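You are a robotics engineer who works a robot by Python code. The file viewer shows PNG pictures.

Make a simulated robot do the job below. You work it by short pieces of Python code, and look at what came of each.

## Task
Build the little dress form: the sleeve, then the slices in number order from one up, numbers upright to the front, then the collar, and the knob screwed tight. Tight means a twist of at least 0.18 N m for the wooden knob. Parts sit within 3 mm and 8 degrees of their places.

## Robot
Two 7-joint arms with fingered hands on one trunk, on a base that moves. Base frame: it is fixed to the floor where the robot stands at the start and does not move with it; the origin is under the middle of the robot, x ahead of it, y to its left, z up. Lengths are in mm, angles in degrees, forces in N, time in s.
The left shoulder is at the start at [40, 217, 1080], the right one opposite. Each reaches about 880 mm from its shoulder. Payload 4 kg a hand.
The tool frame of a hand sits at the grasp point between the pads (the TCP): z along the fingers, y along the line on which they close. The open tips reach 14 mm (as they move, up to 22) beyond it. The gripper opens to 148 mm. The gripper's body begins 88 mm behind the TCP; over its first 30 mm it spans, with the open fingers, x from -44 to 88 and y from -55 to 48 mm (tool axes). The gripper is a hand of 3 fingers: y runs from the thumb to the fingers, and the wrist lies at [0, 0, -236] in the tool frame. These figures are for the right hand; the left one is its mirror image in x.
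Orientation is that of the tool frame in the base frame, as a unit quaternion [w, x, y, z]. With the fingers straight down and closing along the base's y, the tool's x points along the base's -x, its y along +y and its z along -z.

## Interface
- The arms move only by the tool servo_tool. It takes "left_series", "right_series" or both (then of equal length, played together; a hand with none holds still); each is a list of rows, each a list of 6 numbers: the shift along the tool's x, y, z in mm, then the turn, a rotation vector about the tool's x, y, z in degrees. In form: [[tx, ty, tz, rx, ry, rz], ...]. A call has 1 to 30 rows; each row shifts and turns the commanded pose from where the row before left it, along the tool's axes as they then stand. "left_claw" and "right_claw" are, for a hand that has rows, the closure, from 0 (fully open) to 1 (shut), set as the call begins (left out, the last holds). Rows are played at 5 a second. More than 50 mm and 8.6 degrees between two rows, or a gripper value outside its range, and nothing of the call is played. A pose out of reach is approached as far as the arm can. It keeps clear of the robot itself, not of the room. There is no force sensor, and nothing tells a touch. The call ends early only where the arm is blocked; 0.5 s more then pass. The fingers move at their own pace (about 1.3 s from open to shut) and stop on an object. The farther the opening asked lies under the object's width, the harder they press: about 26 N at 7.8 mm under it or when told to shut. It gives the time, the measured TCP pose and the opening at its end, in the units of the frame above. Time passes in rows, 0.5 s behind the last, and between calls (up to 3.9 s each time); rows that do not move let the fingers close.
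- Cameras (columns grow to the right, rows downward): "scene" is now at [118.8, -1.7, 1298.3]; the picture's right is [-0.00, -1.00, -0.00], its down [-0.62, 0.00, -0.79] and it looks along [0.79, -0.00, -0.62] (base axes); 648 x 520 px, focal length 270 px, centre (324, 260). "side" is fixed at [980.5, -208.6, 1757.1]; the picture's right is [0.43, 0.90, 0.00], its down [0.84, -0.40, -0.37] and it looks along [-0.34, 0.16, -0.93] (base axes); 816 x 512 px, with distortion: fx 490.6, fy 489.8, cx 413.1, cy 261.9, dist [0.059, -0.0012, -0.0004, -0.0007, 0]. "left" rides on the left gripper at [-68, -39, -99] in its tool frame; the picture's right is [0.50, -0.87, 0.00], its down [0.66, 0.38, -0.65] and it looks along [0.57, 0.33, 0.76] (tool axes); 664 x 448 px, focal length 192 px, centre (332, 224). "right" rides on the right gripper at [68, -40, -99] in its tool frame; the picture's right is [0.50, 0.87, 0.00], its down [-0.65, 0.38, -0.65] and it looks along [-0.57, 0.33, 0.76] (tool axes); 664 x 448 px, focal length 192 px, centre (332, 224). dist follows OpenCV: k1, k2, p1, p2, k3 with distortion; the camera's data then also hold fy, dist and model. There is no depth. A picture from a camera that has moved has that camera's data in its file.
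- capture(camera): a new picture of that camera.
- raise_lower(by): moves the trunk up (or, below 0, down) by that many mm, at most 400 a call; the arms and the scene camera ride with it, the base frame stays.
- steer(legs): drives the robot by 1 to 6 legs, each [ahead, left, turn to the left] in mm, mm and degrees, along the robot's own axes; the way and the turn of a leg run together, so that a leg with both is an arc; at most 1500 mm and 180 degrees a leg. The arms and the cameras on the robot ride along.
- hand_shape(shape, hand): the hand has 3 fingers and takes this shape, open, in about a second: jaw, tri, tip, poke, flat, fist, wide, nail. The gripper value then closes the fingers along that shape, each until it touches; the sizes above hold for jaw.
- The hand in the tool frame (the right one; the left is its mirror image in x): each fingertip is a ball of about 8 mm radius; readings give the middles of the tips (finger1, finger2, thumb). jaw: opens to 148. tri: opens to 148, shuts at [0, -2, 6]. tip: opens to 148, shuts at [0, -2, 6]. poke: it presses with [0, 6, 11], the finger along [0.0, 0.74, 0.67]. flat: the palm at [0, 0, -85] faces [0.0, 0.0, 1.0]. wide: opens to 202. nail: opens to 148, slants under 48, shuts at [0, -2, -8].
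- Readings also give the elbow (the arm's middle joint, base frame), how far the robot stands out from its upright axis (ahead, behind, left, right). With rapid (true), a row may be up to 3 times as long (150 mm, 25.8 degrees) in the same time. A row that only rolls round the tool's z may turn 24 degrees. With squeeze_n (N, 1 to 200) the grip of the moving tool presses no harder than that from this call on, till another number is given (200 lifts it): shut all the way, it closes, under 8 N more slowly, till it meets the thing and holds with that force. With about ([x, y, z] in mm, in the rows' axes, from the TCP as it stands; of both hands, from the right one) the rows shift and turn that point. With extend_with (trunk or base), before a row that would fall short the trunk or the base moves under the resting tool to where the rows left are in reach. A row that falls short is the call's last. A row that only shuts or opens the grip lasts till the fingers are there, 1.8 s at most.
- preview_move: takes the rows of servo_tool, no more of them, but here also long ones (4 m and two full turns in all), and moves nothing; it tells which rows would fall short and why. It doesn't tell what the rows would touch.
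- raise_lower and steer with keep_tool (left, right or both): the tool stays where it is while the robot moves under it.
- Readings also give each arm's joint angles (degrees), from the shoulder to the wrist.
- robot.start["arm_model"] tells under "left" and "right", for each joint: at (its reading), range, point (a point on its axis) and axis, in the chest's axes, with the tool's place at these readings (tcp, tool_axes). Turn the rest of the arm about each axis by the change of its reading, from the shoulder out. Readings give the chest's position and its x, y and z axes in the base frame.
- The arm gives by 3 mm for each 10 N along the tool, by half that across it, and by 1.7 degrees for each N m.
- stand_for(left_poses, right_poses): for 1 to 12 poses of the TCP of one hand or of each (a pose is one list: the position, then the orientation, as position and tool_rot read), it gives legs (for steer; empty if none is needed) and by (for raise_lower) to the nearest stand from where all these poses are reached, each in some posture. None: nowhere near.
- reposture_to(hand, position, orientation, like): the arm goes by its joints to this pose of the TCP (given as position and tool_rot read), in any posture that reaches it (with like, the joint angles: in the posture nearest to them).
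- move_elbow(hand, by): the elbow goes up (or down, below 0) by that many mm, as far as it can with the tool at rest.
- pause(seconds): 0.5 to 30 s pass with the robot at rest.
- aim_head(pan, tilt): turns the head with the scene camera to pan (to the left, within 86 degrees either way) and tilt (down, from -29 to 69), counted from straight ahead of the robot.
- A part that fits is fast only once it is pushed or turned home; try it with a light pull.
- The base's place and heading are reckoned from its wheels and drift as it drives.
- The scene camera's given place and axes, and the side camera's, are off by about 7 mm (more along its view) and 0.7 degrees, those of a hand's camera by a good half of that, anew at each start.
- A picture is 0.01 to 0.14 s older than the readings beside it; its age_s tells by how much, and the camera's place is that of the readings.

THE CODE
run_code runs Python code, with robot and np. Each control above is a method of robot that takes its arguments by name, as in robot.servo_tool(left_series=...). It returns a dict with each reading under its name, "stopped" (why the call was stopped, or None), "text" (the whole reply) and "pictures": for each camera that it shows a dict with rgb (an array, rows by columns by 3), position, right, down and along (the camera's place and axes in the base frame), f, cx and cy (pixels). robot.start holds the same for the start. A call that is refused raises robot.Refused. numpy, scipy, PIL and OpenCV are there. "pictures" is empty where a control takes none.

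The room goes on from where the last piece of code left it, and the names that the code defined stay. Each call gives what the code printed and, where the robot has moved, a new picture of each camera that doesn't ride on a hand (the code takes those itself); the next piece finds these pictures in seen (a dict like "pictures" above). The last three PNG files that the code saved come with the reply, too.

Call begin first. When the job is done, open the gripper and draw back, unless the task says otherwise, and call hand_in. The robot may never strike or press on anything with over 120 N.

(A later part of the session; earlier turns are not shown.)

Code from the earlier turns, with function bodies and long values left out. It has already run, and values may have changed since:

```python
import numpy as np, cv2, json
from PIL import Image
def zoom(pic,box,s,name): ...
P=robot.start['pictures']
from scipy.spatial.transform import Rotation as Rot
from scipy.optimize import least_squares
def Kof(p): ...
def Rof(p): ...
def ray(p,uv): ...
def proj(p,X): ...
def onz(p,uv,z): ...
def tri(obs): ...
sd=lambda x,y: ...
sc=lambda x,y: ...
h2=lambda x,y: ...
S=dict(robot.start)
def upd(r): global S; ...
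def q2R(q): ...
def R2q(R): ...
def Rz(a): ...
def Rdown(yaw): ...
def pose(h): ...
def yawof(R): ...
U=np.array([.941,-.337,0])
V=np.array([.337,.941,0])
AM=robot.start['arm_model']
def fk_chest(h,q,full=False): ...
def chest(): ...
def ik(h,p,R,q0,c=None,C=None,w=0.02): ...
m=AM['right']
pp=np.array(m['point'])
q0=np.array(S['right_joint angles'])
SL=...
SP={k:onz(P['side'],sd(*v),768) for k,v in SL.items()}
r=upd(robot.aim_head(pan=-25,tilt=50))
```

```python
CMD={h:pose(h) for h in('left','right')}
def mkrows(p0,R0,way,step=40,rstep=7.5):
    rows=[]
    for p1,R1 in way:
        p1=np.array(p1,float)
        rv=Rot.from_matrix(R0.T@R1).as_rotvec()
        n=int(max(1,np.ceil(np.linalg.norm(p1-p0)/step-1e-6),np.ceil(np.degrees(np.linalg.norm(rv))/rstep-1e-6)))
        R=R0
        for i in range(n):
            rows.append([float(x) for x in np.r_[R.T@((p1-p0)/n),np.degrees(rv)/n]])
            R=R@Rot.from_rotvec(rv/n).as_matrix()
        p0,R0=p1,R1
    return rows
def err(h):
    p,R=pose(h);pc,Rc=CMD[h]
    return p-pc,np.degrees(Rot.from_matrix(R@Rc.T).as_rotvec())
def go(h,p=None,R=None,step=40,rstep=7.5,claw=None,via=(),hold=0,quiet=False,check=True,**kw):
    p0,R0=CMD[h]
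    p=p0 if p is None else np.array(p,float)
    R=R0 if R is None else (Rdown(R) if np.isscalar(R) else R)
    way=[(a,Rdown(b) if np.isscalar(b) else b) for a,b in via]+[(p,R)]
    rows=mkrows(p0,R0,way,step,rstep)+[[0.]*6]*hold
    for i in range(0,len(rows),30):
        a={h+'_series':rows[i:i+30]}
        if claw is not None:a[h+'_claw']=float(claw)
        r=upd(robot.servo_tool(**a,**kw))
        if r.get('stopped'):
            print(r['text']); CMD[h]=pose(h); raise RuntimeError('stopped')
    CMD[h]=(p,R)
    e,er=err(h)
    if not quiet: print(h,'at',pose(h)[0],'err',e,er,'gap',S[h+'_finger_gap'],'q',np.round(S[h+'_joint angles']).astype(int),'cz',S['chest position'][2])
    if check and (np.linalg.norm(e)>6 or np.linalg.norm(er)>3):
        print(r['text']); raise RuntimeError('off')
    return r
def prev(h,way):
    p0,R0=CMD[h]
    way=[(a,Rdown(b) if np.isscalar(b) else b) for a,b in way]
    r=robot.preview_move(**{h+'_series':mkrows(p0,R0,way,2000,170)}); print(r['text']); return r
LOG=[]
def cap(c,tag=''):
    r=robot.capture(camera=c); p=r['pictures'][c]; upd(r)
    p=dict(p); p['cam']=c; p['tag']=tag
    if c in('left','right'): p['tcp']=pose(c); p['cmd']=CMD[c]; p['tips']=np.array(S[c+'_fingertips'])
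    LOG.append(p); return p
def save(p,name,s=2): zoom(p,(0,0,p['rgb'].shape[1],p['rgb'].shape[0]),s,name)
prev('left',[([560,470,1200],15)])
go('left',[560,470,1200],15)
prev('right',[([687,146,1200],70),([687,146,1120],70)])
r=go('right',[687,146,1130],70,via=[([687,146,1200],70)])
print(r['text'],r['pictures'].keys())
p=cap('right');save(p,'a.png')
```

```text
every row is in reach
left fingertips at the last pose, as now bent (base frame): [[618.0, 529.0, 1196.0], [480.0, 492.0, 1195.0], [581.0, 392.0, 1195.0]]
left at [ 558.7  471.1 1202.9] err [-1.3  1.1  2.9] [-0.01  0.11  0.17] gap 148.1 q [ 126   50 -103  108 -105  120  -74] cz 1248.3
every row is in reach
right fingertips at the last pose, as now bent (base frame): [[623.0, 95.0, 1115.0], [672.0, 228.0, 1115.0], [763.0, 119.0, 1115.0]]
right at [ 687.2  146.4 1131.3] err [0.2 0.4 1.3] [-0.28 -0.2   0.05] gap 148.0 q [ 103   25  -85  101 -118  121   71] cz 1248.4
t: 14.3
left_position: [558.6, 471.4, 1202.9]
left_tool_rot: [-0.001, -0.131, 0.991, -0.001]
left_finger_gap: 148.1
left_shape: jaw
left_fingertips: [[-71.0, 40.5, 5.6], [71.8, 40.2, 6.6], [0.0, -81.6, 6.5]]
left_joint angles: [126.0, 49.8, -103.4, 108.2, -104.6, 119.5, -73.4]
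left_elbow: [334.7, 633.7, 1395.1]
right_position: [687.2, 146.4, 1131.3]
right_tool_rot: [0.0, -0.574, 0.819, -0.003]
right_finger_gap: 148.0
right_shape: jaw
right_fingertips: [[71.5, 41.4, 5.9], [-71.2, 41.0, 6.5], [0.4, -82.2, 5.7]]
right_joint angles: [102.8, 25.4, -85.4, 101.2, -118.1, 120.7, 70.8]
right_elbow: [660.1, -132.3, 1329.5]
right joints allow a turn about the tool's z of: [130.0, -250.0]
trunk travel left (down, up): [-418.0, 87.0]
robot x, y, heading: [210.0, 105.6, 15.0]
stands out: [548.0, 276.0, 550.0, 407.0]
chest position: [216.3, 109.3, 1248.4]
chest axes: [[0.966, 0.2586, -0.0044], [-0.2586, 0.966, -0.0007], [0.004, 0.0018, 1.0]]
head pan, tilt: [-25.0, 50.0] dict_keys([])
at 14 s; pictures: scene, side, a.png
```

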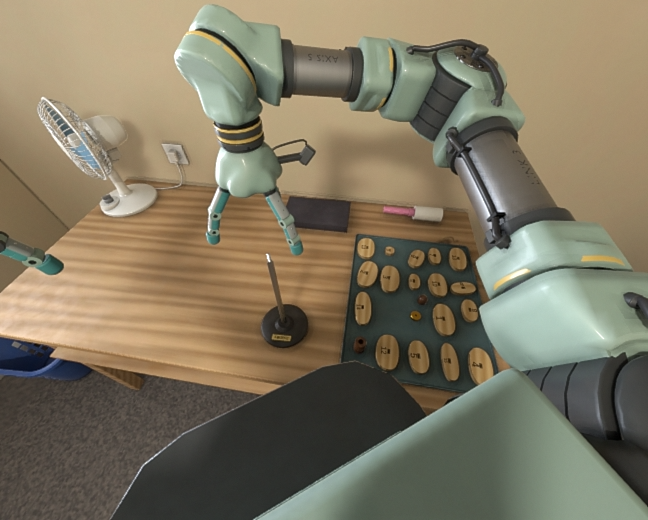

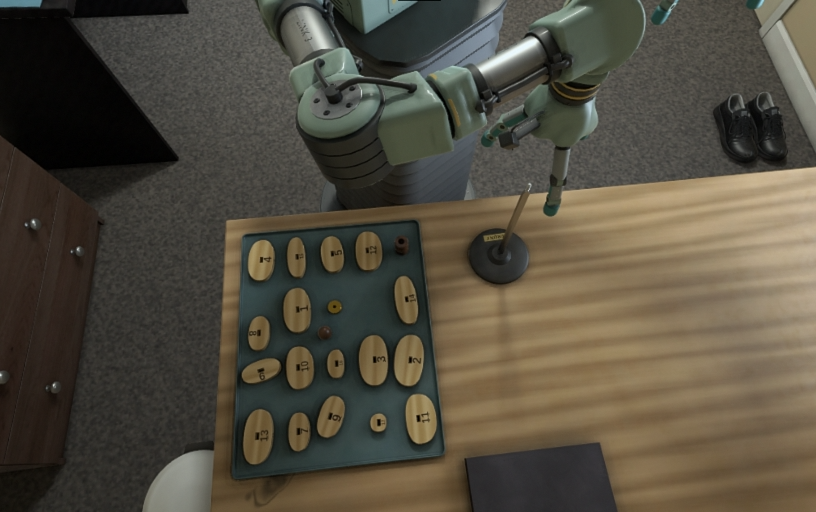

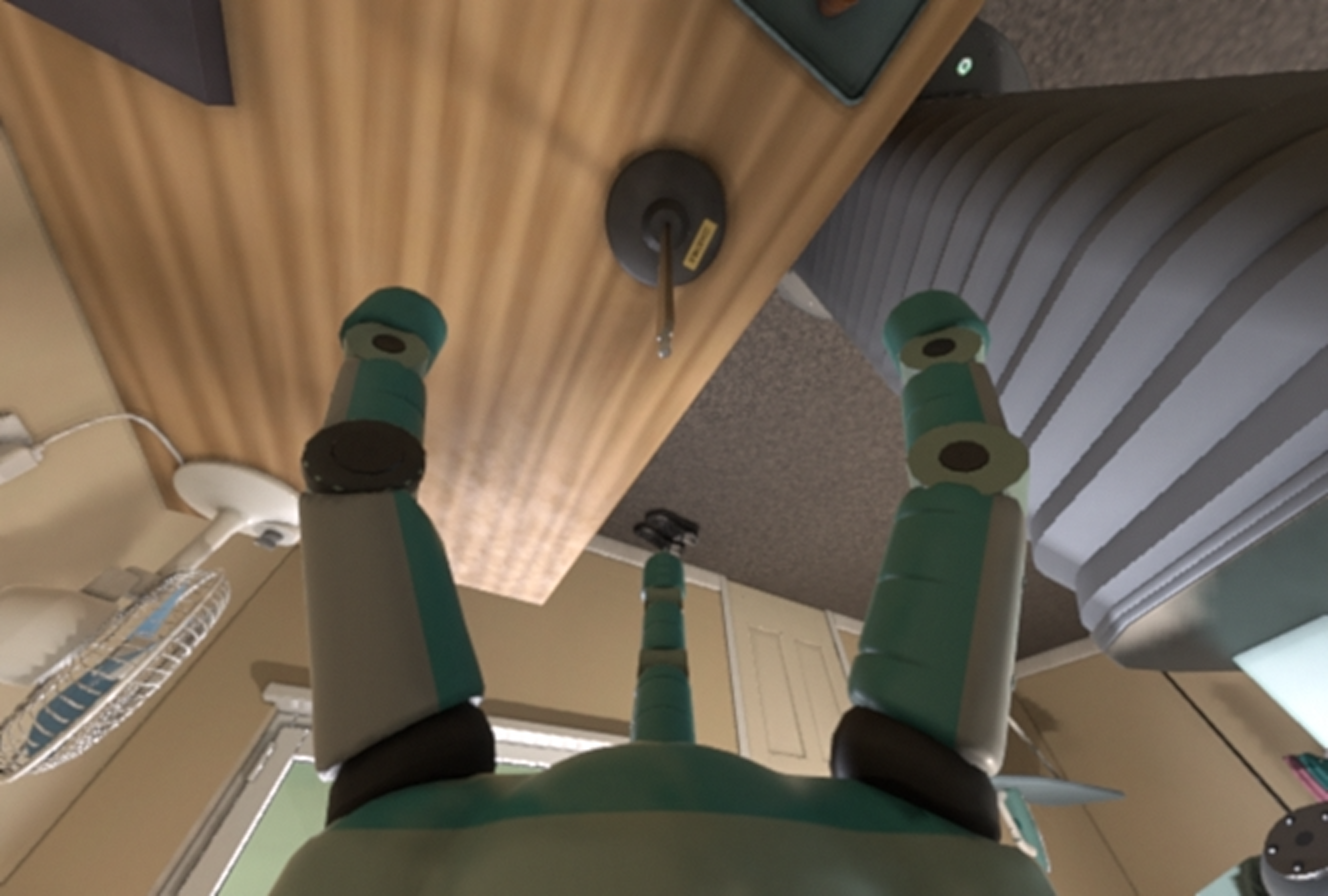

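```python
X,res=tri([(p,h2(664,353)),(seen['scene'],(267.5,254.5)),(seen['side'],(529.6,184))]);print(X,res)
print(onz(p,h2(664,353),1060),onz(p,h2(667,222),770))
go('right',[687,146,1080],70,step=20)
p1=cap('right','post')
X,res=tri([(p,h2(664,353)),(seen['scene'],(267.5,254.5)),(seen['side'],(529.6,184))])
zoom(p1,(272,130,392,250),8,'a.png')
print(proj(p1,X))
```

```text
[ 680.2   150.72 1049.11] [array([ 3.7, -5.3]), array([-1.5, -0.9]), array([ 1.9, -0.2])]
[ 683.78  151.72 1060.  ] [681.56 147.18 770.  ]
right at [ 685.8  147.  1081.8] err [-1.2  1.   1.8] [-0.28 -0.2   0.05] gap 148.0 q [  97   26  -87  104 -121  116   74] cz 1248.4
[336.29 196.08]
at 15 s; pictures: scene, side, a.png
```

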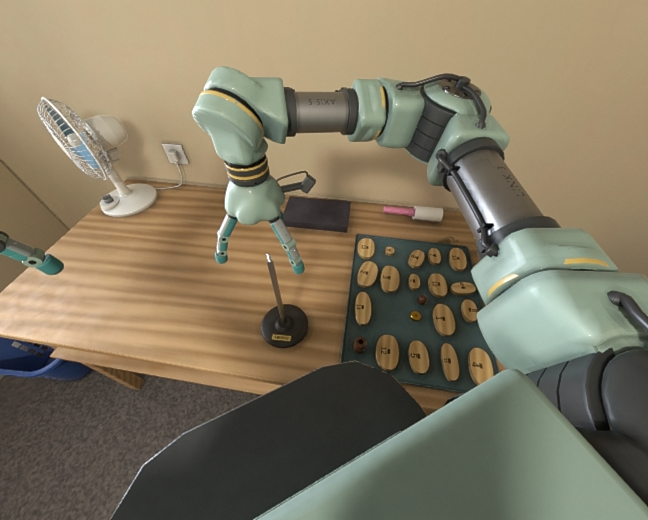

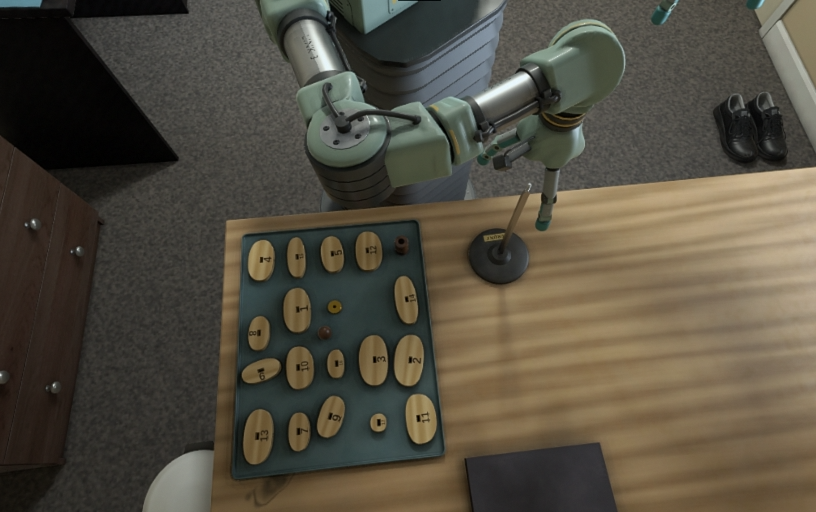

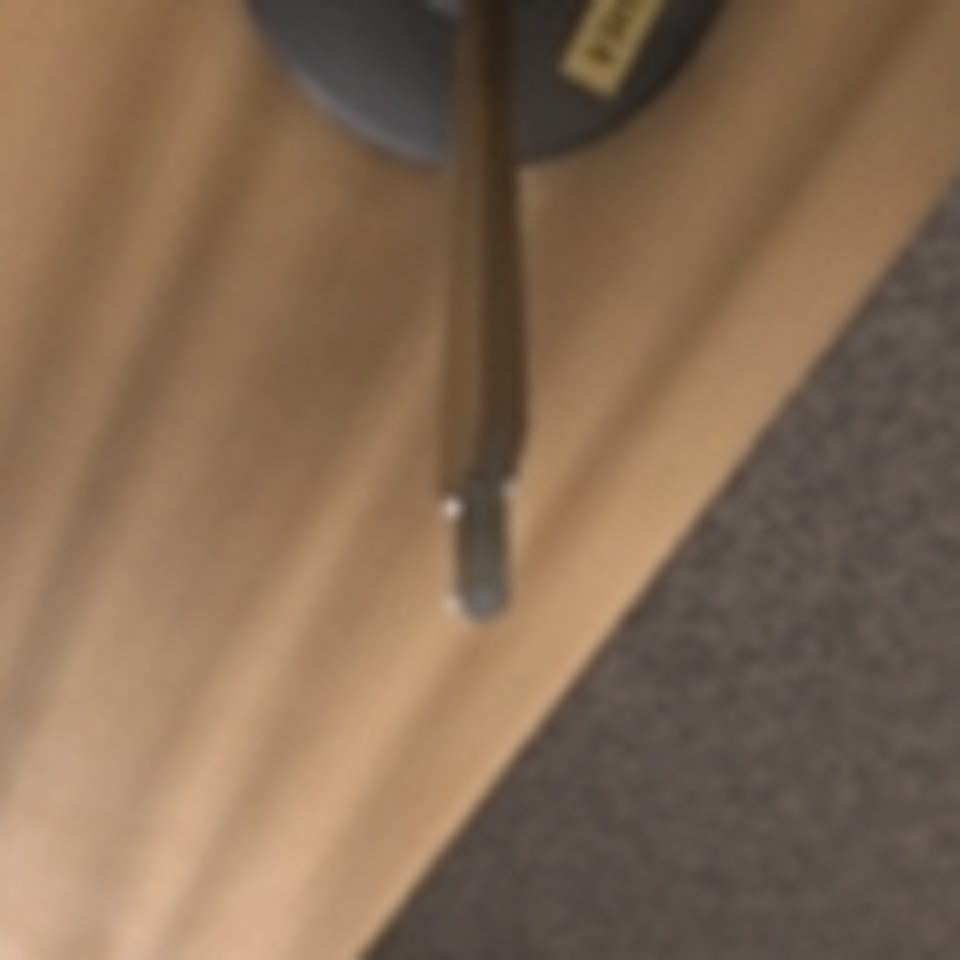

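```python
def uv(u,v,z): return U*u+V*v+[0,0,z]
def trunk(to,keep=None):
    by=to-S['chest position'][2]
    if abs(by)<15: return
    z0=S['chest position'][2]
    if keep:
        r=upd(robot.raise_lower(by=float(by),keep_tool=keep))
    else: r=upd(robot.raise_lower(by=float(by)))
    dz=S['chest position'][2]-z0
    for h in CMD:
        if not(keep in(h,'both')): CMD[h]=(CMD[h][0]+[0,0,by],CMD[h][1])
    print('trunk',S['chest position'][2],{h:err(h)[0] for h in CMD})
go('right',[687,146,1120],70)
go('right',uv(720,0,1060),-20,via=[(uv(650,150,1120),30)])
trunk(1170)
SV=[]
for u,v,z,yaw in [(720,0,900,-20),(640,60,860,-20),(620,-80,850,10),(700,-100,850,50),(760,-20,860,90),(720,60,880,120),(780,100,850,70),(820,60,850,20),(840,-40,850,-20),(800,-100,850,-60),(740,0,850,-90)]:
    go('right',uv(u,v,z),yaw,hold=1)
    SV.append(cap('right','survey'))
save(SV[0],'a.png');save(SV[4],'b.png');save(SV[8],'c.png')
```

```text
right at [ 683.5  147.3 1120.6] err [-3.5  1.3  0.6] [-0.28 -0.2   0.05] gap 148.0 q [ 102   26  -86  102 -118  120   72] cz 1248.0
right at [ 674.3 -241.4 1061.3] err [-3.22  1.24  1.3 ] [ 0.02  0.11 -0.04] gap 148.0 q [  90   84  -80  116 -128  122  115] cz 1249.9
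trunk 1168.4 {'left': array([-3.4, -1. ,  3.3]), 'right': array([-2.72,  2.34,  2.6 ])}
right at [ 675.2 -239.2  902.6] err [-2.32  3.44  2.6 ] [0.   0.   0.08] gap 148.0 q [  81   84  -86  117 -126  104  125] cz 1168.4
right at [ 621.  -157.6  863.8] err [-1.46  1.62  3.8 ] [ 0.    0.   -0.04] gap 148.0 q [  74   78  -87  132 -132  100  149] cz 1168.4
right at [ 555.2 -282.2  850.7] err [-1.26  2.02  0.7 ] [-0.25  0.21  0.1 ] gap 148.0 q [  69  102  -91  133 -126   85  103] cz 1163.5
right at [ 621.8 -327.8  851. ] err [-3.2  2.2  1. ] [0.06 0.15 0.05] gap 148.0 q [  65   98  -83  116 -120   86   49] cz 1163.5
right at [ 706.8 -272.9  862.2] err [-1.62  2.04  2.2 ] [-0.08  0.24  0.  ] gap 148.0 q [  67   83  -77  106 -125   97    8] cz 1169.4
right at [ 694.8 -185.7  881.3] err [-2.94  0.48  1.3 ] [-0.16 -0.04 -0.16] gap 148.0 q [  71   75  -77  116 -130  106   -8] cz 1169.5
right at [ 765.  -167.7  850.9] err [-2.68  1.06  0.9 ] [-0.07  0.09 -0.11] gap 148.0 q [  66   64  -72   99 -134  107   34] cz 1169.4
right at [ 789.7 -217.9  850.7] err [-2.14  1.98  0.7 ] [0.09 0.13 0.28] gap 148.0 q [  62   65  -64   90 -136  109   71] cz 1169.4
right at [ 775.3 -319.5  852.8] err [-1.66  1.22  2.8 ] [-0.38 -0.17 -0.15] gap 148.0 q [  54   74  -56   83 -133  106   99] cz 1169.5
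right at [ 717.  -362.   851.5] err [-2.1  1.7  1.5] [-0.1   0.06 -0.  ] gap 148.0 q [  40   85  -50   92 -123   96  142] cz 1169.3
right at [ 692.7 -246.3  853. ] err [-3.64  3.08  3.  ] [-0.08  0.08 -0.  ] gap 148.0 q [  16   67  -12  111 -155  129  173] cz 1169.1
at 40 s; pictures: scene, side, a.png, b.png, c.png
```

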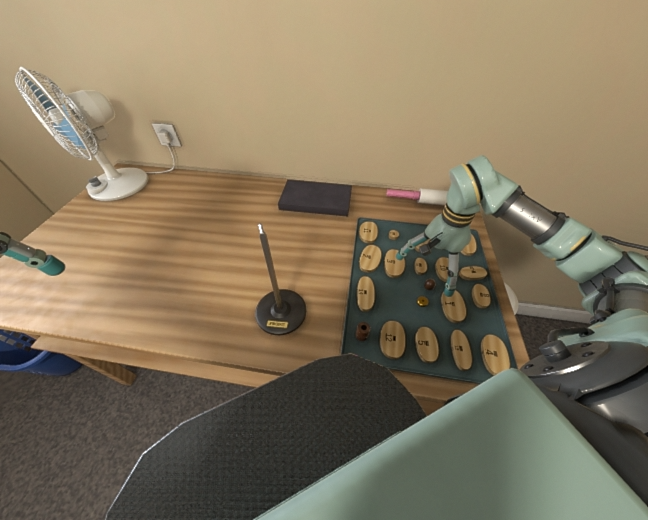

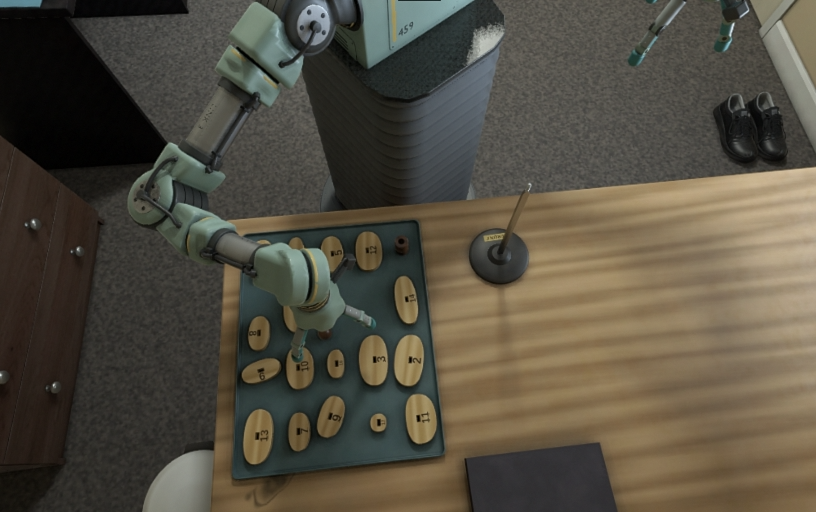

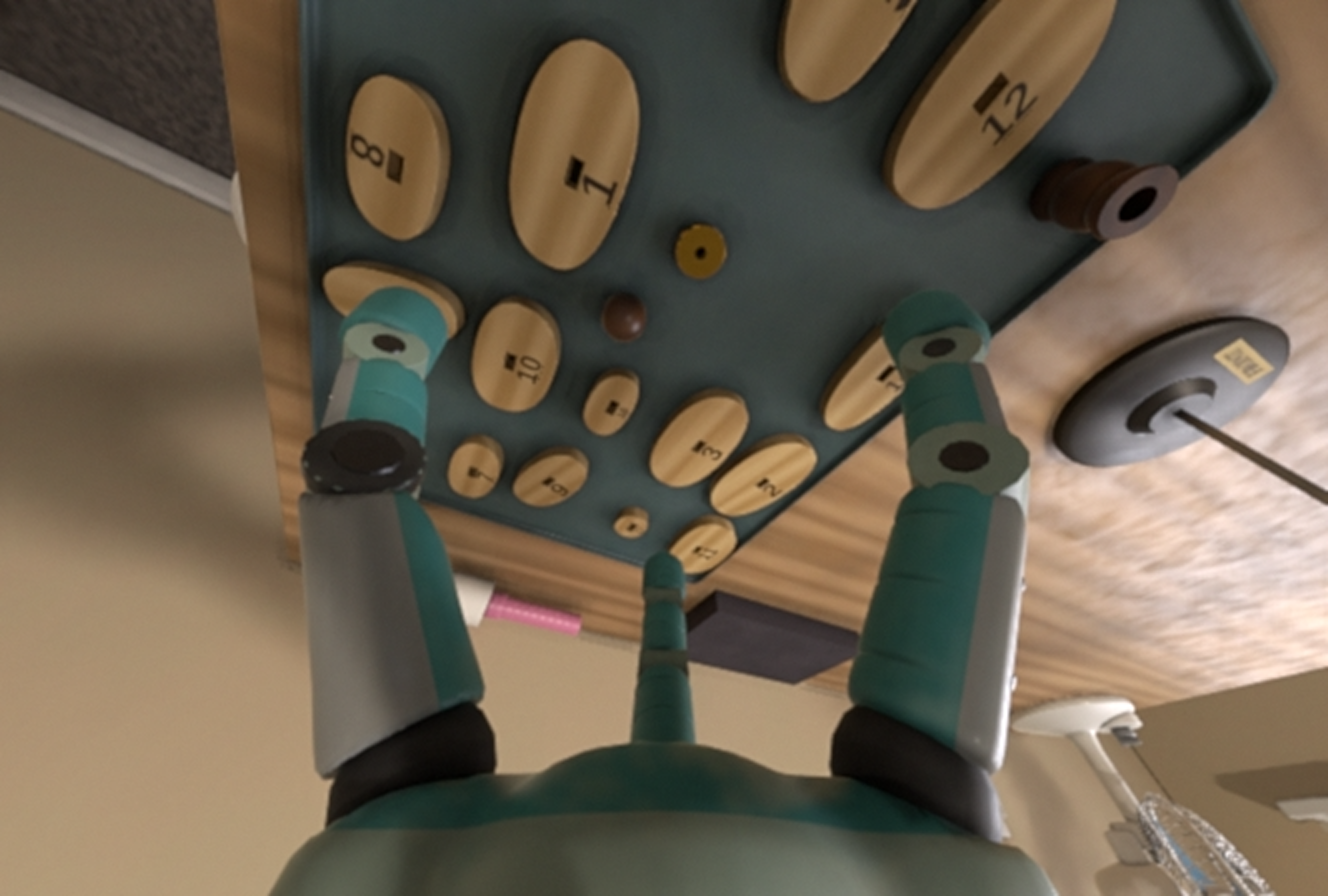

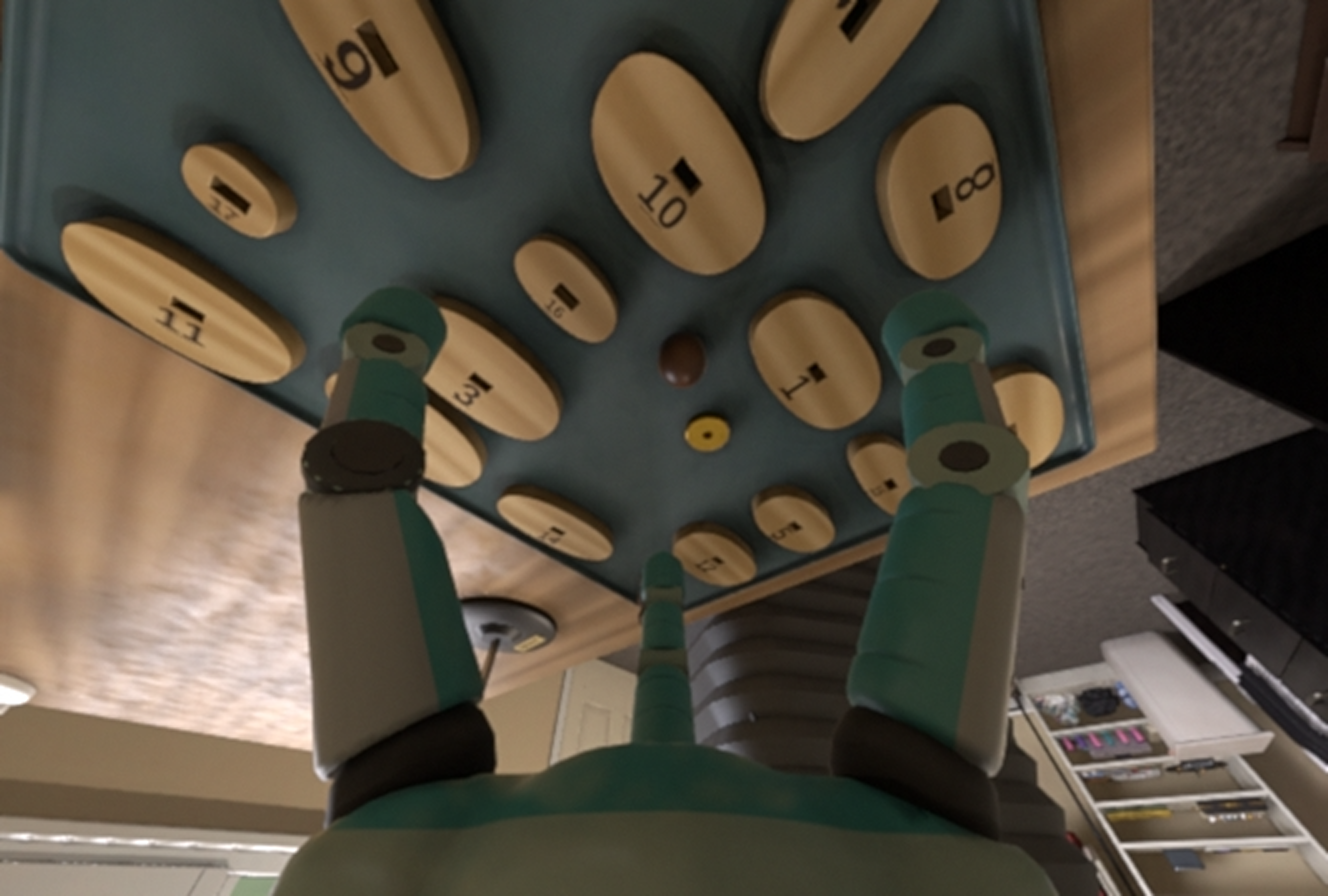

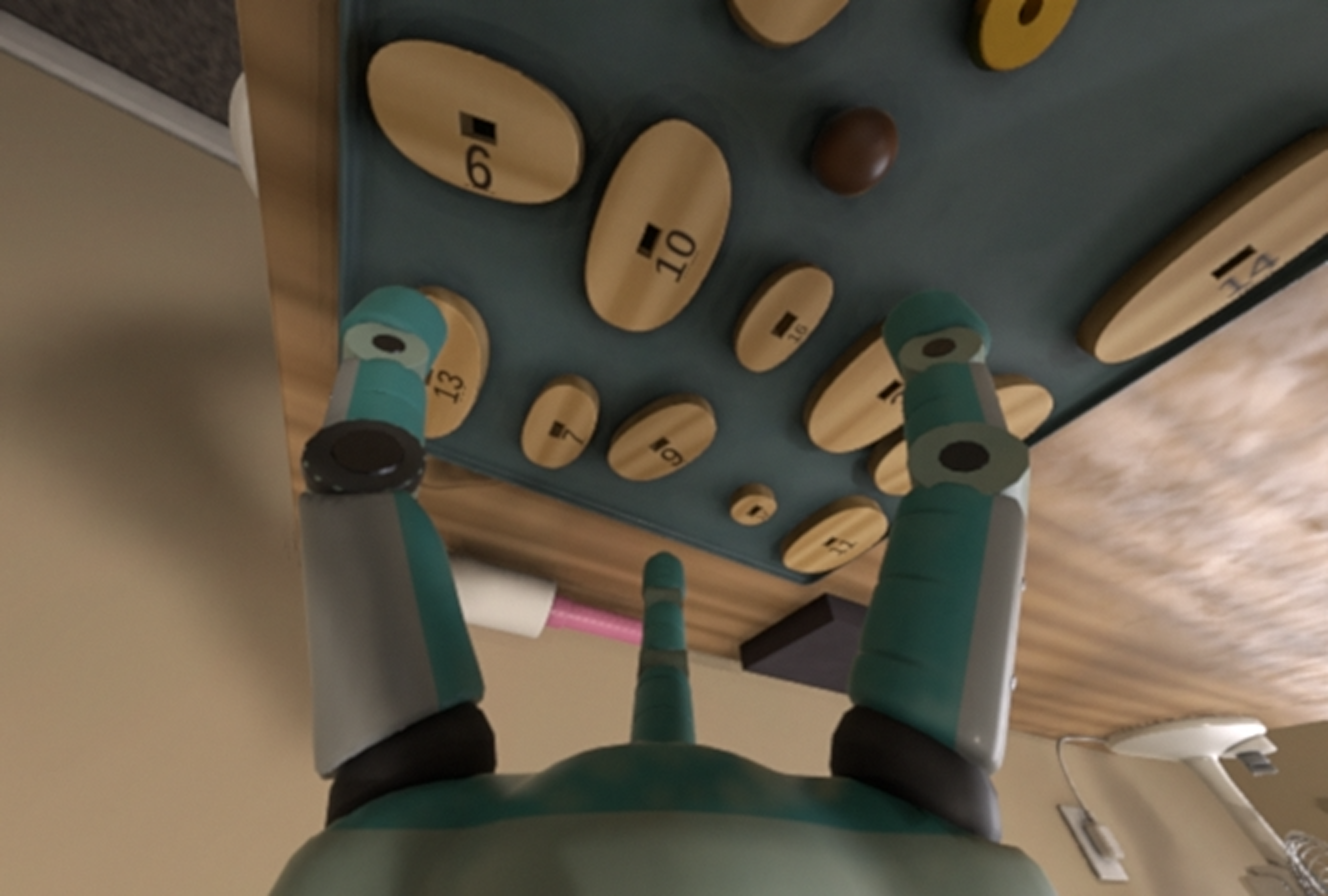

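```python
print(S['right_elbow'])
ts=[];Rs=[]
for p in SV:
    tp,tR=p['tcp']; ts.append(tR.T@(p['position']-tp)); Rs.append(Rot.from_matrix(tR.T@Rof(p).T))
print(np.array(ts))
HE={'right':[np.mean(ts,0),Rot.concatenate(Rs).mean().as_matrix(),192.0]}  # cam pos in tool, cam axes (columns) in tool, f
print(HE)
HE0={'right':[a.copy() if hasattr(a,'copy') else a for a in HE['right']]}
def campic(p,T=None,he=None):
    t,Rc,f=he or HE[p['cam']]; tp,tR=T or p['tcp']
    M=tR@Rc
    q=dict(p); q.update(position=tp+tR@t,right=M[:,0],down=M[:,1],along=M[:,2],f=f); return q
def ortho(p,c,half,res=0.25,yaw=0,interp=cv2.INTER_CUBIC):
    # top-down view, image right = direction yaw, image up = yaw+90
    hx,hy=(half,half) if np.isscalar(half) else half
    xs=np.arange(-hx,hx+1e-6,res);ys=np.arange(hy,-hy-1e-6,-res)
    gx,gy=np.meshgrid(xs,ys);R=Rz(yaw)
    X=np.array(c)+gx[...,None]*R[:,0]+gy[...,None]*R[:,1]
    cc=(X-p['position'])@Rof(p).T
    if 'dist' in p:
        u=proj(p,X.reshape(-1,3)).reshape(gx.shape+(2,))
    else: u=cc[...,:2]/cc[...,2:]*p['f']+[p['cx'],p['cy']]
    u[cc[...,2]<=1]=-100
    return cv2.remap(p['rgb'],u[...,0].astype(np.float32),u[...,1].astype(np.float32),interp)
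def sheet(ims,n,name,lab=None):
    h=max(i.shape[0] for i in ims);w=max(i.shape[1] for i in ims)
    out=np.zeros((((len(ims)-1)//n+1)*h,n*w,3),np.uint8)
    for k,i in enumerate(ims):
        i=np.ascontiguousarray(i)
        if lab: cv2.putText(i,str(lab[k]),(2,14),0,.5,(255,255,0),1)
        out[k//n*h:k//n*h+i.shape[0],k%n*w:k%n*w+i.shape[1]]=i
    Image.fromarray(out).save(name)
ks=sorted(SP)
sheet([ortho(campic(p),SP[k],24,.6,70) for p in SV for k in ks],17,'a.png')
```

```text
[459.3, -395.8, 1039.2]
[[  69.31  -40.33  -98.8 ]
 [  68.42  -39.75 -100.7 ]
 [  69.31  -40.31 -101.35]
 [  67.98  -40.16  -99.24]
 [  68.04  -38.98  -98.67]
 [  67.88  -40.81 -100.74]
 [  68.26  -39.3   -98.73]
 [  70.06  -39.18 -101.18]
 [  68.03  -39.61  -99.24]
 [  69.15  -40.33  -99.7 ]
 [  67.96  -38.84  -98.64]]
{'right': [array([ 68.58, -39.78, -99.73]), array([[ 0.5 , -0.66, -0.57],
       [ 0.87,  0.38,  0.33],
       [-0.  , -0.65,  0.76]]), 192.0]}
at 40 s; pictures: a.png
```

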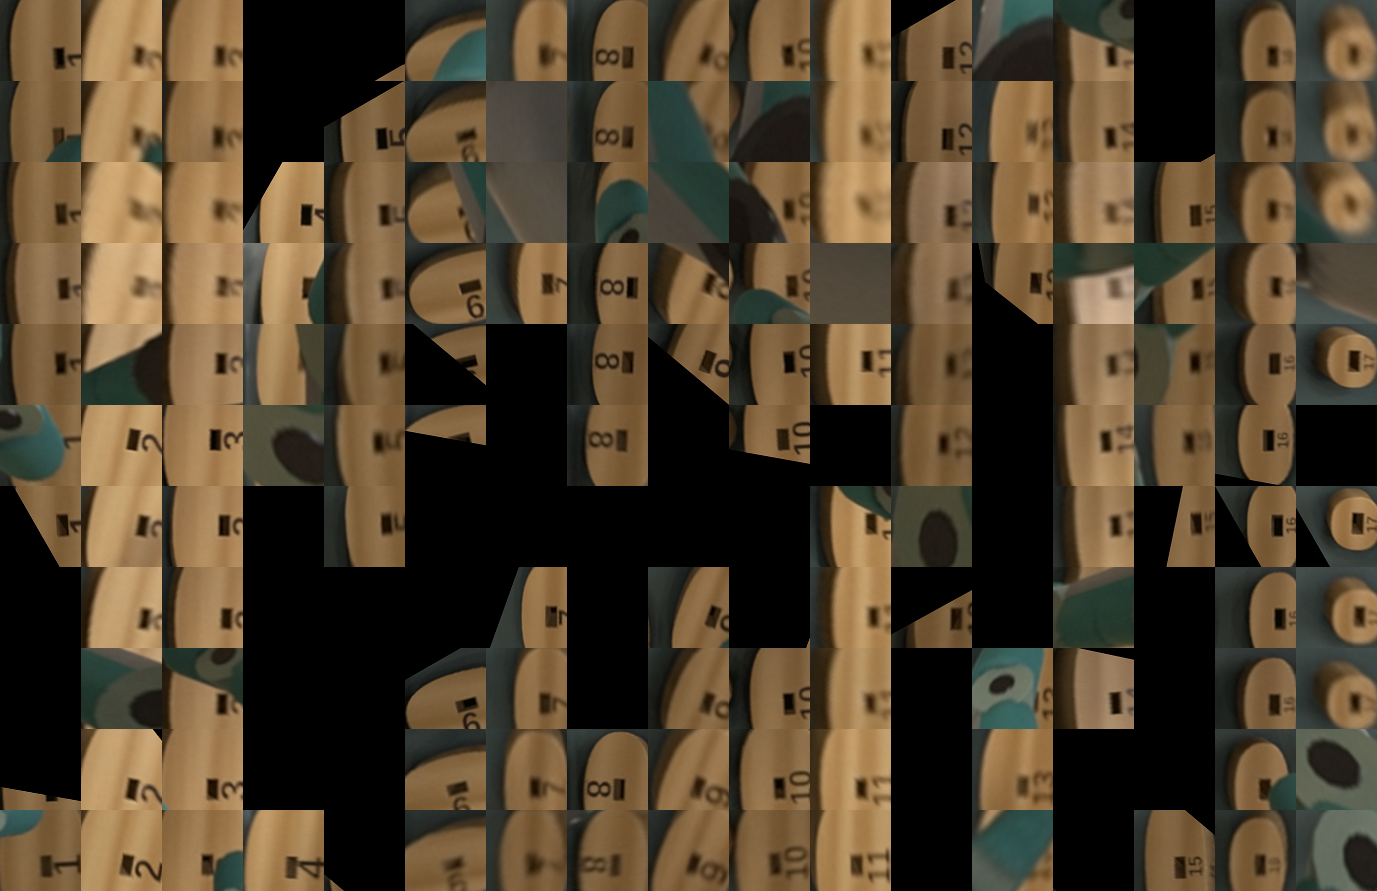

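```python
t0=np.array([68,-39.6,-99.3]);Rc=HE['right'][1]
for p in SV:
    M=Rof(p).T@Rc.T; tp=p['position']-M@t0
    print(tp-p['cmd'][0],p['tcp'][0]-p['cmd'][0],np.degrees(Rot.from_matrix(M@p['cmd'][1].T).as_rotvec()),np.degrees(Rot.from_matrix(p['tcp'][1]@p['cmd'][1].T).as_rotvec()))
for i in range(4):
    p=cap('right');print(p['position'],p['tcp'][0],S['t'])
```

```text
[-4.05  3.35  1.92] [-2.32  3.44  2.6 ] [0.08 0.15 0.08] [0.   0.   0.08]
[-2.08  1.79  5.09] [-1.46  1.62  3.8 ] [0.05 0.09 0.02] [ 0.    0.   -0.04]
[-2.43  1.1   2.76] [-1.26  2.02  0.7 ] [-0.25  0.21  0.11] [-0.25  0.21  0.1 ]
[-2.74  1.92  0.99] [-3.2  2.2  1. ] [0.1  0.17 0.02] [0.06 0.15 0.05]
[-2.41  2.26  1.82] [-1.62  2.04  2.2 ] [0.16 0.2  0.21] [-0.08  0.24  0.  ]
[-2.09  1.13  2.81] [-2.94  0.48  1.3 ] [-0.22  0.05 -0.2 ] [-0.16 -0.04 -0.16]
[-3.14  1.14  0.52] [-2.68  1.06  0.9 ] [ 0.07  0.13 -0.09] [-0.07  0.09 -0.11]
[-4.34  1.31  2.31] [-2.14  1.98  0.7 ] [-0.08  0.23  0.24] [0.09 0.13 0.28]
[-1.66  1.28  2.77] [-1.66  1.22  2.8 ] [-0.36 -0.19 -0.12] [-0.38 -0.17 -0.15]
[-3.45  2.16  1.87] [-2.1  1.7  1.5] [-0.17  0.12 -0.05] [-0.1   0.06 -0.  ]
[-3.1   2.9   2.35] [-3.64  3.08  3.  ] [-0.1   0.11 -0.15] [-0.08  0.08 -0.  ]
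[ 654.  -178.2  951.6] [ 692.7 -246.3  853. ] 40.0
[ 654.  -178.2  951.6] [ 692.7 -246.3  853. ] 40.0
[ 654.  -178.2  951.6] [ 692.7 -246.3  853. ] 40.0
[ 654.  -178.2  951.6] [ 692.7 -246.3  853. ] 40.0
at 40 s; pictures: none, as the robot has not moved
```

```python
def gray(i): return cv2.cvtColor(i,cv2.COLOR_RGB2GRAY).astype(np.float32)
def norm(i):
    g=np.log(i[...,0].astype(np.float32)+20); return g
HP={k:SP[k]+Rz(70)@[10.5,-10,0] for k in ks}
best={1:0,2:5,3:5,4:10,5:1,6:3,7:7,8:3,9:7,10:4,11:4,12:1,13:9,14:5,15:10,16:5,17:4}
NY={k:70. for k in ks};NY[8]=250;NY[6]=0   # direction hole -> number
def inview(p,X,m=14):
    u=proj(p,X);return m<u[0]<664-m and m<u[1]<380
def match(views,HP,best,Ts=None,search=8):
    obs=[]
    for k in HP:
        if k not in best: continue
        cen=HP[k]+Rz(NY[k])@[5,0,0]
        pr=campic(views[best[k]],Ts and Ts[best[k]])
        T=norm(ortho(pr,cen,(12,12),.25,NY[k]))
        for j,p in enumerate(views):
            q=campic(p,Ts and Ts[j])
            if not inview(q,cen) or np.linalg.norm(q['position']-cen)>330: continue
            I=norm(ortho(q,cen,12+search,.25,NY[k]))
            m=cv2.matchTemplate(I,T,cv2.TM_CCOEFF_NORMED)
            y,x=np.unravel_index(m.argmax(),m.shape)
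            if m[y,x]<.8 or min(x,y)==0 or max(x,y)==m.shape[0]-1: continue
            dx=(m[y,x-1]-m[y,x+1])/(2*(m[y,x-1]-2*m[y,x]+m[y,x+1]));dy=(m[y-1,x]-m[y+1,x])/(2*(m[y-1,x]-2*m[y,x]+m[y+1,x]))
            X=cen+Rz(NY[k])@[(x+dx)*.25-search,search-(y+dy)*.25,0]
            obs.append((j,k,proj(q,X),m[y,x]))
    return obs
def ba(views,obs,X0,cam='right',sp=.6,sr=.15,freef=True):
    keys=sorted({o[1] for o in obs});ki={k:i for i,k in enumerate(keys)};n=len(views)
    off=np.mean([p['tcp'][0]-p['cmd'][0] for p in views],0)
    T0=[(p['cmd'][0]+off,p['cmd'][1]) for p in views]
    J=np.array([o[0] for o in obs]);Kk=np.array([ki[o[1]] for o in obs]);UVs=np.array([o[2] for o in obs])
    P0=np.array([t[0] for t in T0]);R0=np.array([t[1] for t in T0])
    def un(x):
        he=[HE0[cam][0]+x[:3],HE0[cam][1]@Rot.from_rotvec(np.radians(x[3:6])).as_matrix(),192+x[6]]
        d=x[7:7+6*n].reshape(n,6)
        return he,P0+d[:,:3],Rot.from_rotvec(np.radians(d[:,3:])).as_matrix()@R0,x[7+6*n:].reshape(-1,3),d
    def res(x):
        he,Pp,Rr,X,d=un(x)
        c=(np.einsum('nij,ni->nj',Rr[J],X[Kk]-Pp[J])-he[0])@he[1]
        return c[:,:2]/c[:,2:]*he[2]+[332,224]-UVs
    def f(x):
        d=un(x)[4]
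        return np.r_[res(x).ravel()/.2,d[:,:3].ravel()/sp,d[:,3:].ravel()/sr,x[:3]/4,x[3:6]/.5,x[6]/(1 if freef else .001)]
    s=least_squares(f,np.r_[np.zeros(7+6*n),np.array([X0[k] for k in keys]).ravel()],loss='soft_l1',f_scale=2)
    he,Pp,Rr,X,d=un(s.x);r=res(s.x)
    sd_=np.sqrt(np.diag(np.linalg.inv(s.jac.T@s.jac)))
    print('n',len(obs),'rms',np.sqrt((r**2).mean()),'med',np.median(abs(r)),'he',s.x[:7],'+-',sd_[:7],'off',off)
    return he,list(zip(Pp,Rr)),dict(zip(keys,X)),d,r
obs=match(SV,HP,best)
he,Ts,XX,d,r=ba(SV,obs,HP)
HE['right']=he
for k in XX: HP[k]=XX[k]-Rz(NY[k])@[5,0,0]
zz=np.median([x[2] for x in XX.values()])
for k in HP: HP[k][2]=zz
obs=match(SV,HP,best,Ts,4)
he,Ts,XX,d,r=ba(SV,obs,HP);HE['right']=he
print(d)
for k in XX: print(k,XX[k],sum(o[1]==k for o in obs))
```

```text
code13:47: RuntimeWarning: invalid value encountered in sqrt
  sd_=np.sqrt(np.diag(np.linalg.inv(s.jac.T@s.jac)))
n 42 rms 0.08781604090730012 med 0.03138242895111887 he [ 4.89 -2.29  0.53  0.28 -0.03 -0.16  0.03] +- [0.91 0.86 4.01 0.18 0.16 0.16 0.59] off [-2.27  1.89  1.86]
n 75 rms 0.11790664095065786 med 0.05632829356548541 he [ 7.42 -3.41  0.5  -0.14 -0.05 -0.39  0.8 ] +- [0.47 0.4  4.01 0.08 0.1  0.11 0.37] off [-2.27  1.89  1.86]
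[[-0.21  1.14  0.89  0.17  0.04 -0.02]
 [ 0.24 -0.03  1.72  0.09 -0.06 -0.07]
 [ 0.67 -0.02 -0.82 -0.18 -0.07  0.08]
 [-0.1   0.08 -0.5  -0.05  0.19  0.05]
 [ 0.24  0.3  -0.26  0.09  0.06  0.05]
 [-0.54 -1.04  0.05  0.   -0.03 -0.1 ]
 [ 0.23 -0.38 -0.74  0.01 -0.1  -0.01]
 [-0.53  0.19 -0.61 -0.04  0.13  0.27]
 [ 1.31 -1.61  0.5  -0.21 -0.2  -0.08]
 [-0.1   0.05 -0.33  0.03  0.03 -0.  ]
 [-1.03  0.89  0.82 -0.04  0.   -0.08]]
1 [ 619.62 -290.98  766.14] 6
2 [ 829.33 -123.93  766.81] 5
3 [ 797.97 -189.2   766.98] 8
5 [ 532.34 -178.49  766.13] 5
6 [ 717.4  -410.38  766.43] 4
7 [ 850.15 -376.77  766.58] 4
8 [ 636.2  -394.51  766.02] 7
9 [ 850.31 -312.56  766.66] 4
10 [ 737.43 -320.29  766.68] 8
11 [ 937.16 -157.12  765.67] 2
12 [ 557.48 -107.2   766.57] 4
14 [709.64 -77.38 766.83] 5
16 [ 772.54 -261.44  765.96] 9
17 [ 910.23 -231.15  766.14] 4
at 40 s; pictures: none, as the robot has not moved
```

```python
def Rtilt(yaw,ax,ay): return Rdown(yaw)@Rot.from_rotvec(np.radians([ax,ay,0])).as_matrix()
go('right',uv(740,0,880),-20)
r=upd(robot.move_elbow(hand='right',by=120));print(S['right_elbow'],S['right_joint angles'],err('right'))
for u,v,z,yaw,ax,ay in [(740,0,880,-20,0,20),(700,-40,880,-20,20,10),(700,40,870,0,-20,0),(740,0,870,30,0,-15),(720,-40,890,60,10,25),(620,-120,860,-20,0,10),(600,0,880,-10,-10,15),(880,-60,860,-10,0,10),(880,100,850,0,0,0)]:
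    go('right',uv(u,v,z),Rtilt(yaw,ax,ay),hold=1)
    SV.append(cap('right','survey'))
go('right',uv(740,0,900),-20)
```

```text
right at [ 694.3 -247.2  881.8] err [-2.04  2.18  1.8 ] [-0.32  0.17  0.19] gap 148.0 q [  29   76  -28  112 -141  119  112] cz 1169.1
[478.3, -413.4, 1204.7] [124.9, 78.7, -140.6, 111.5, -115.2, 86.4, 129.6] (array([-1.94,  1.98,  1.8 ]), array([-0.23,  0.04,  0.19]))
right at [ 693.6 -246.7  880.9] err [-2.74  2.68  0.9 ] [-0.11  0.13  0.03] gap 148.0 q [ 111   71 -131   90  -98   99  107] cz 1167.1
right at [ 642.2 -270.4  881.3] err [-3.02  3.14  1.3 ] [-0.07 -0.17 -0.04] gap 148.0 q [ 111   74 -128  111 -126  114  123] cz 1164.6
right at [ 670.2 -195.8  871.4] err [-1.98  2.46  1.4 ] [0.04 0.   0.  ] gap 148.0 q [  99   87 -114  113 -100   75  104] cz 1167.7
right at [ 692.7 -245.9  871.4] err [-3.64  3.48  1.4 ] [-0.01 -0.22 -0.2 ] gap 148.0 q [  98   92 -112  119 -122   75   84] cz 1167.7
right at [ 661.  -280.7  891.7] err [-3.04 -0.42  1.7 ] [-0.16 -0.27 -0.21] gap 148.0 q [ 109   73 -126  120 -145  121   51] cz 1165.0
right at [ 540.1 -319.4  861. ] err [-2.88  2.46  1.  ] [ 0.02 -0.33 -0.24] gap 148.0 q [ 106  107 -115  123 -127  110  107] cz 1160.7
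right at [ 560.4 -199.2  879.6] err [-4.2  3.  -0.4] [-0.25  0.13 -0.29] gap 148.0 q [ 108   92 -119  127 -109   96  119] cz 1164.6
right at [ 805.4 -351.1  860.5] err [-2.46  1.92  0.5 ] [-0.11 -0.32 -0.12] gap 148.0 q [  95   62 -120   53  -99   97   73] cz 1171.5
right at [ 858.4 -200.3  850.8] err [-3.38  2.16  0.8 ] [ 0.11  0.   -0.34] gap 148.0 q [  93   54 -114   69 -105   84   94] cz 1172.6
right at [ 694.7 -247.7  901.1] err [-1.64  1.68  1.1 ] [-0.11  0.02  0.08] gap 148.0 q [ 105   82 -113  112 -121   97  125] cz 1172.1
at 63 s; pictures: scene, side
```

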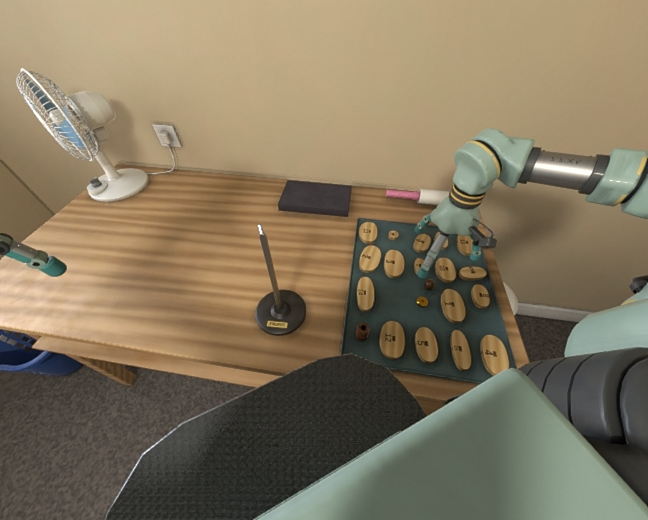

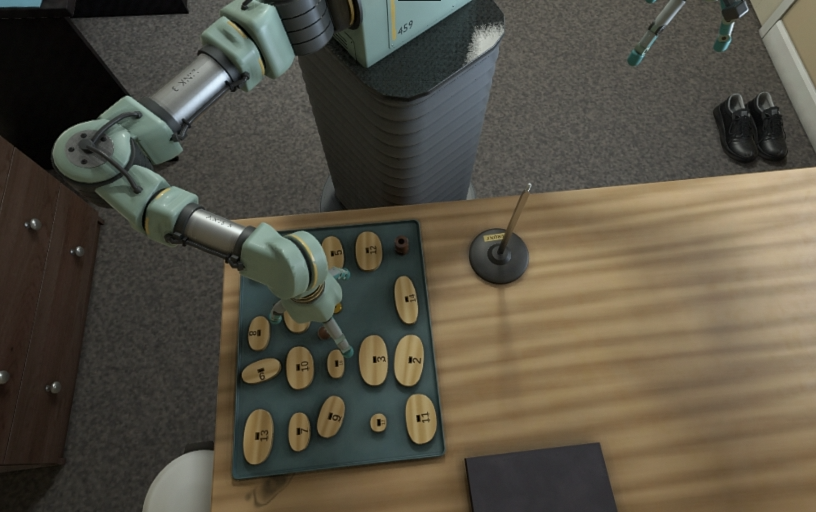

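```python
off=np.mean([p['tcp'][0]-p['cmd'][0] for p in SV],0)
Ts=list(Ts)[:11]+[(p['cmd'][0]+off,p['cmd'][1]) for p in SV[11:]]
def pickbest(views,Ts,HP):
    b={}
    for k in HP:
        sc_=[]
        for j,p in enumerate(views):
            q=campic(p,Ts[j]);v=HP[k]-q['position'];dist=np.linalg.norm(v)
            if not inview(q,HP[k],30): sc_.append(1e9);continue
            I=ortho(q,HP[k]+Rz(NY[k])@[3,0,0],(10,11),.5,NY[k]).astype(float)
            bad=((I[...,0]<I[...,1]*1.02).mean()>.12)
            sc_.append(dist*dist/abs(v[2])+1e6*bad)
        b[k]=int(np.argmin(sc_))
    return b
for it in range(3):
    best=pickbest(SV,Ts,HP)
    obs=match(SV,HP,best,Ts,5)
    he,Ts,XX,d,r=ba(SV,obs,{k:HP[k]+Rz(NY[k])@[5,0,0] for k in HP});HE['right']=he
    zz=np.median([x[2] for x in XX.values()])
    for k in XX:
        if sum(o[1]==k for o in obs)>2: HP[k]=XX[k]-Rz(NY[k])@[5,0,0]
    for k in HP: HP[k][2]=zz
print(d,d.std(0),best)
for k in XX: print(k,XX[k],sum(o[1]==k for o in obs))
sheet([ortho(campic(SV[best[k]],Ts[best[k]]),HP[k],(56,40),.33,NY[k]+90) for k in ks],4,'a.png',ks)
```

```text
n 123 rms 0.20718216709098386 med 0.06928062551199332 he [ 7.51 -3.01  1.61 -0.13 -0.14 -0.3   0.64] +- [0.38 0.33 0.86 0.07 0.07 0.08 0.31] off [-2.62  2.09  1.45]
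n 130 rms 0.1365450140205391 med 0.06595325961150422 he [ 7.22 -2.92  1.8  -0.11 -0.12 -0.3   0.32] +- [0.37 0.32 0.85 0.06 0.07 0.08 0.3 ] off [-2.62  2.09  1.45]
n 131 rms 0.1530669946751444 med 0.06687215245555933 he [ 7.22 -2.9   1.87 -0.1  -0.13 -0.29  0.32] +- [0.37 0.32 0.86 0.06 0.07 0.08 0.3 ] off [-2.62  2.09  1.45]
[[ 0.14  0.78  1.15  0.21  0.07  0.04]
 [ 0.63 -0.27  2.18  0.1  -0.02 -0.01]
 [ 1.   -0.09 -0.64 -0.1  -0.07  0.12]
 [ 0.1   0.08 -0.38  0.01  0.21  0.1 ]
 [ 0.23  0.42 -0.15  0.04  0.05  0.11]
 [-0.34 -1.03  0.34 -0.   -0.01 -0.05]
 [ 0.47 -0.57 -0.47 -0.03 -0.05  0.02]
 [-0.39 -0.06 -0.42 -0.04  0.14  0.33]
 [ 1.27 -1.83  0.8  -0.25 -0.15 -0.05]
 [-0.28 -0.13 -0.06  0.02  0.05  0.07]
 [-0.97  0.64  1.13 -0.01  0.08 -0.01]
 [ 0.21 -0.21 -0.62 -0.05  0.14  0.22]
 [ 0.2   0.67 -0.31  0.03 -0.09 -0.04]
 [ 0.09 -0.05 -0.03  0.02 -0.02 -0.02]
 [-0.6   1.17  0.03 -0.02 -0.16 -0.02]
 [ 0.01 -0.65  0.42 -0.12 -0.1  -0.22]
 [-0.61  0.4   0.16  0.01 -0.04 -0.02]
 [-0.4  -0.13 -0.57  0.01  0.08 -0.18]
 [ 0.09 -0.33 -0.39 -0.02 -0.09 -0.03]
 [-0.55  0.73 -0.63  0.13 -0.11 -0.25]] [0.54 0.68 0.73 0.09 0.1  0.13] {1: 11, 2: 19, 3: 19, 4: 0, 5: 1, 6: 18, 7: 18, 8: 3, 9: 19, 10: 8, 11: 19, 12: 1, 13: 18, 14: 5, 15: 15, 16: 7, 17: 19}
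1 [ 618.88 -292.09  764.93] 11
2 [ 829.67 -122.84  765.55] 6
3 [ 797.53 -187.28  765.85] 13
5 [ 532.85 -178.89  765.33] 10
6 [ 717.38 -409.28  765.08] 8
7 [ 849.01 -376.01  765.03] 8
8 [ 635.72 -392.78  765.2 ] 12
9 [ 849.23 -310.08  765.13] 7
10 [ 736.06 -319.52  765.63] 14
11 [ 935.78 -157.33  764.99] 4
12 [ 558.5  -107.21  765.68] 9
13 [ 941.8  -517.97  773.04] 1
14 [710.4  -77.31 765.67] 9
16 [ 772.14 -260.23  764.82] 13
17 [ 911.26 -229.9   765.18] 6
at 63 s; pictures: a.png
```

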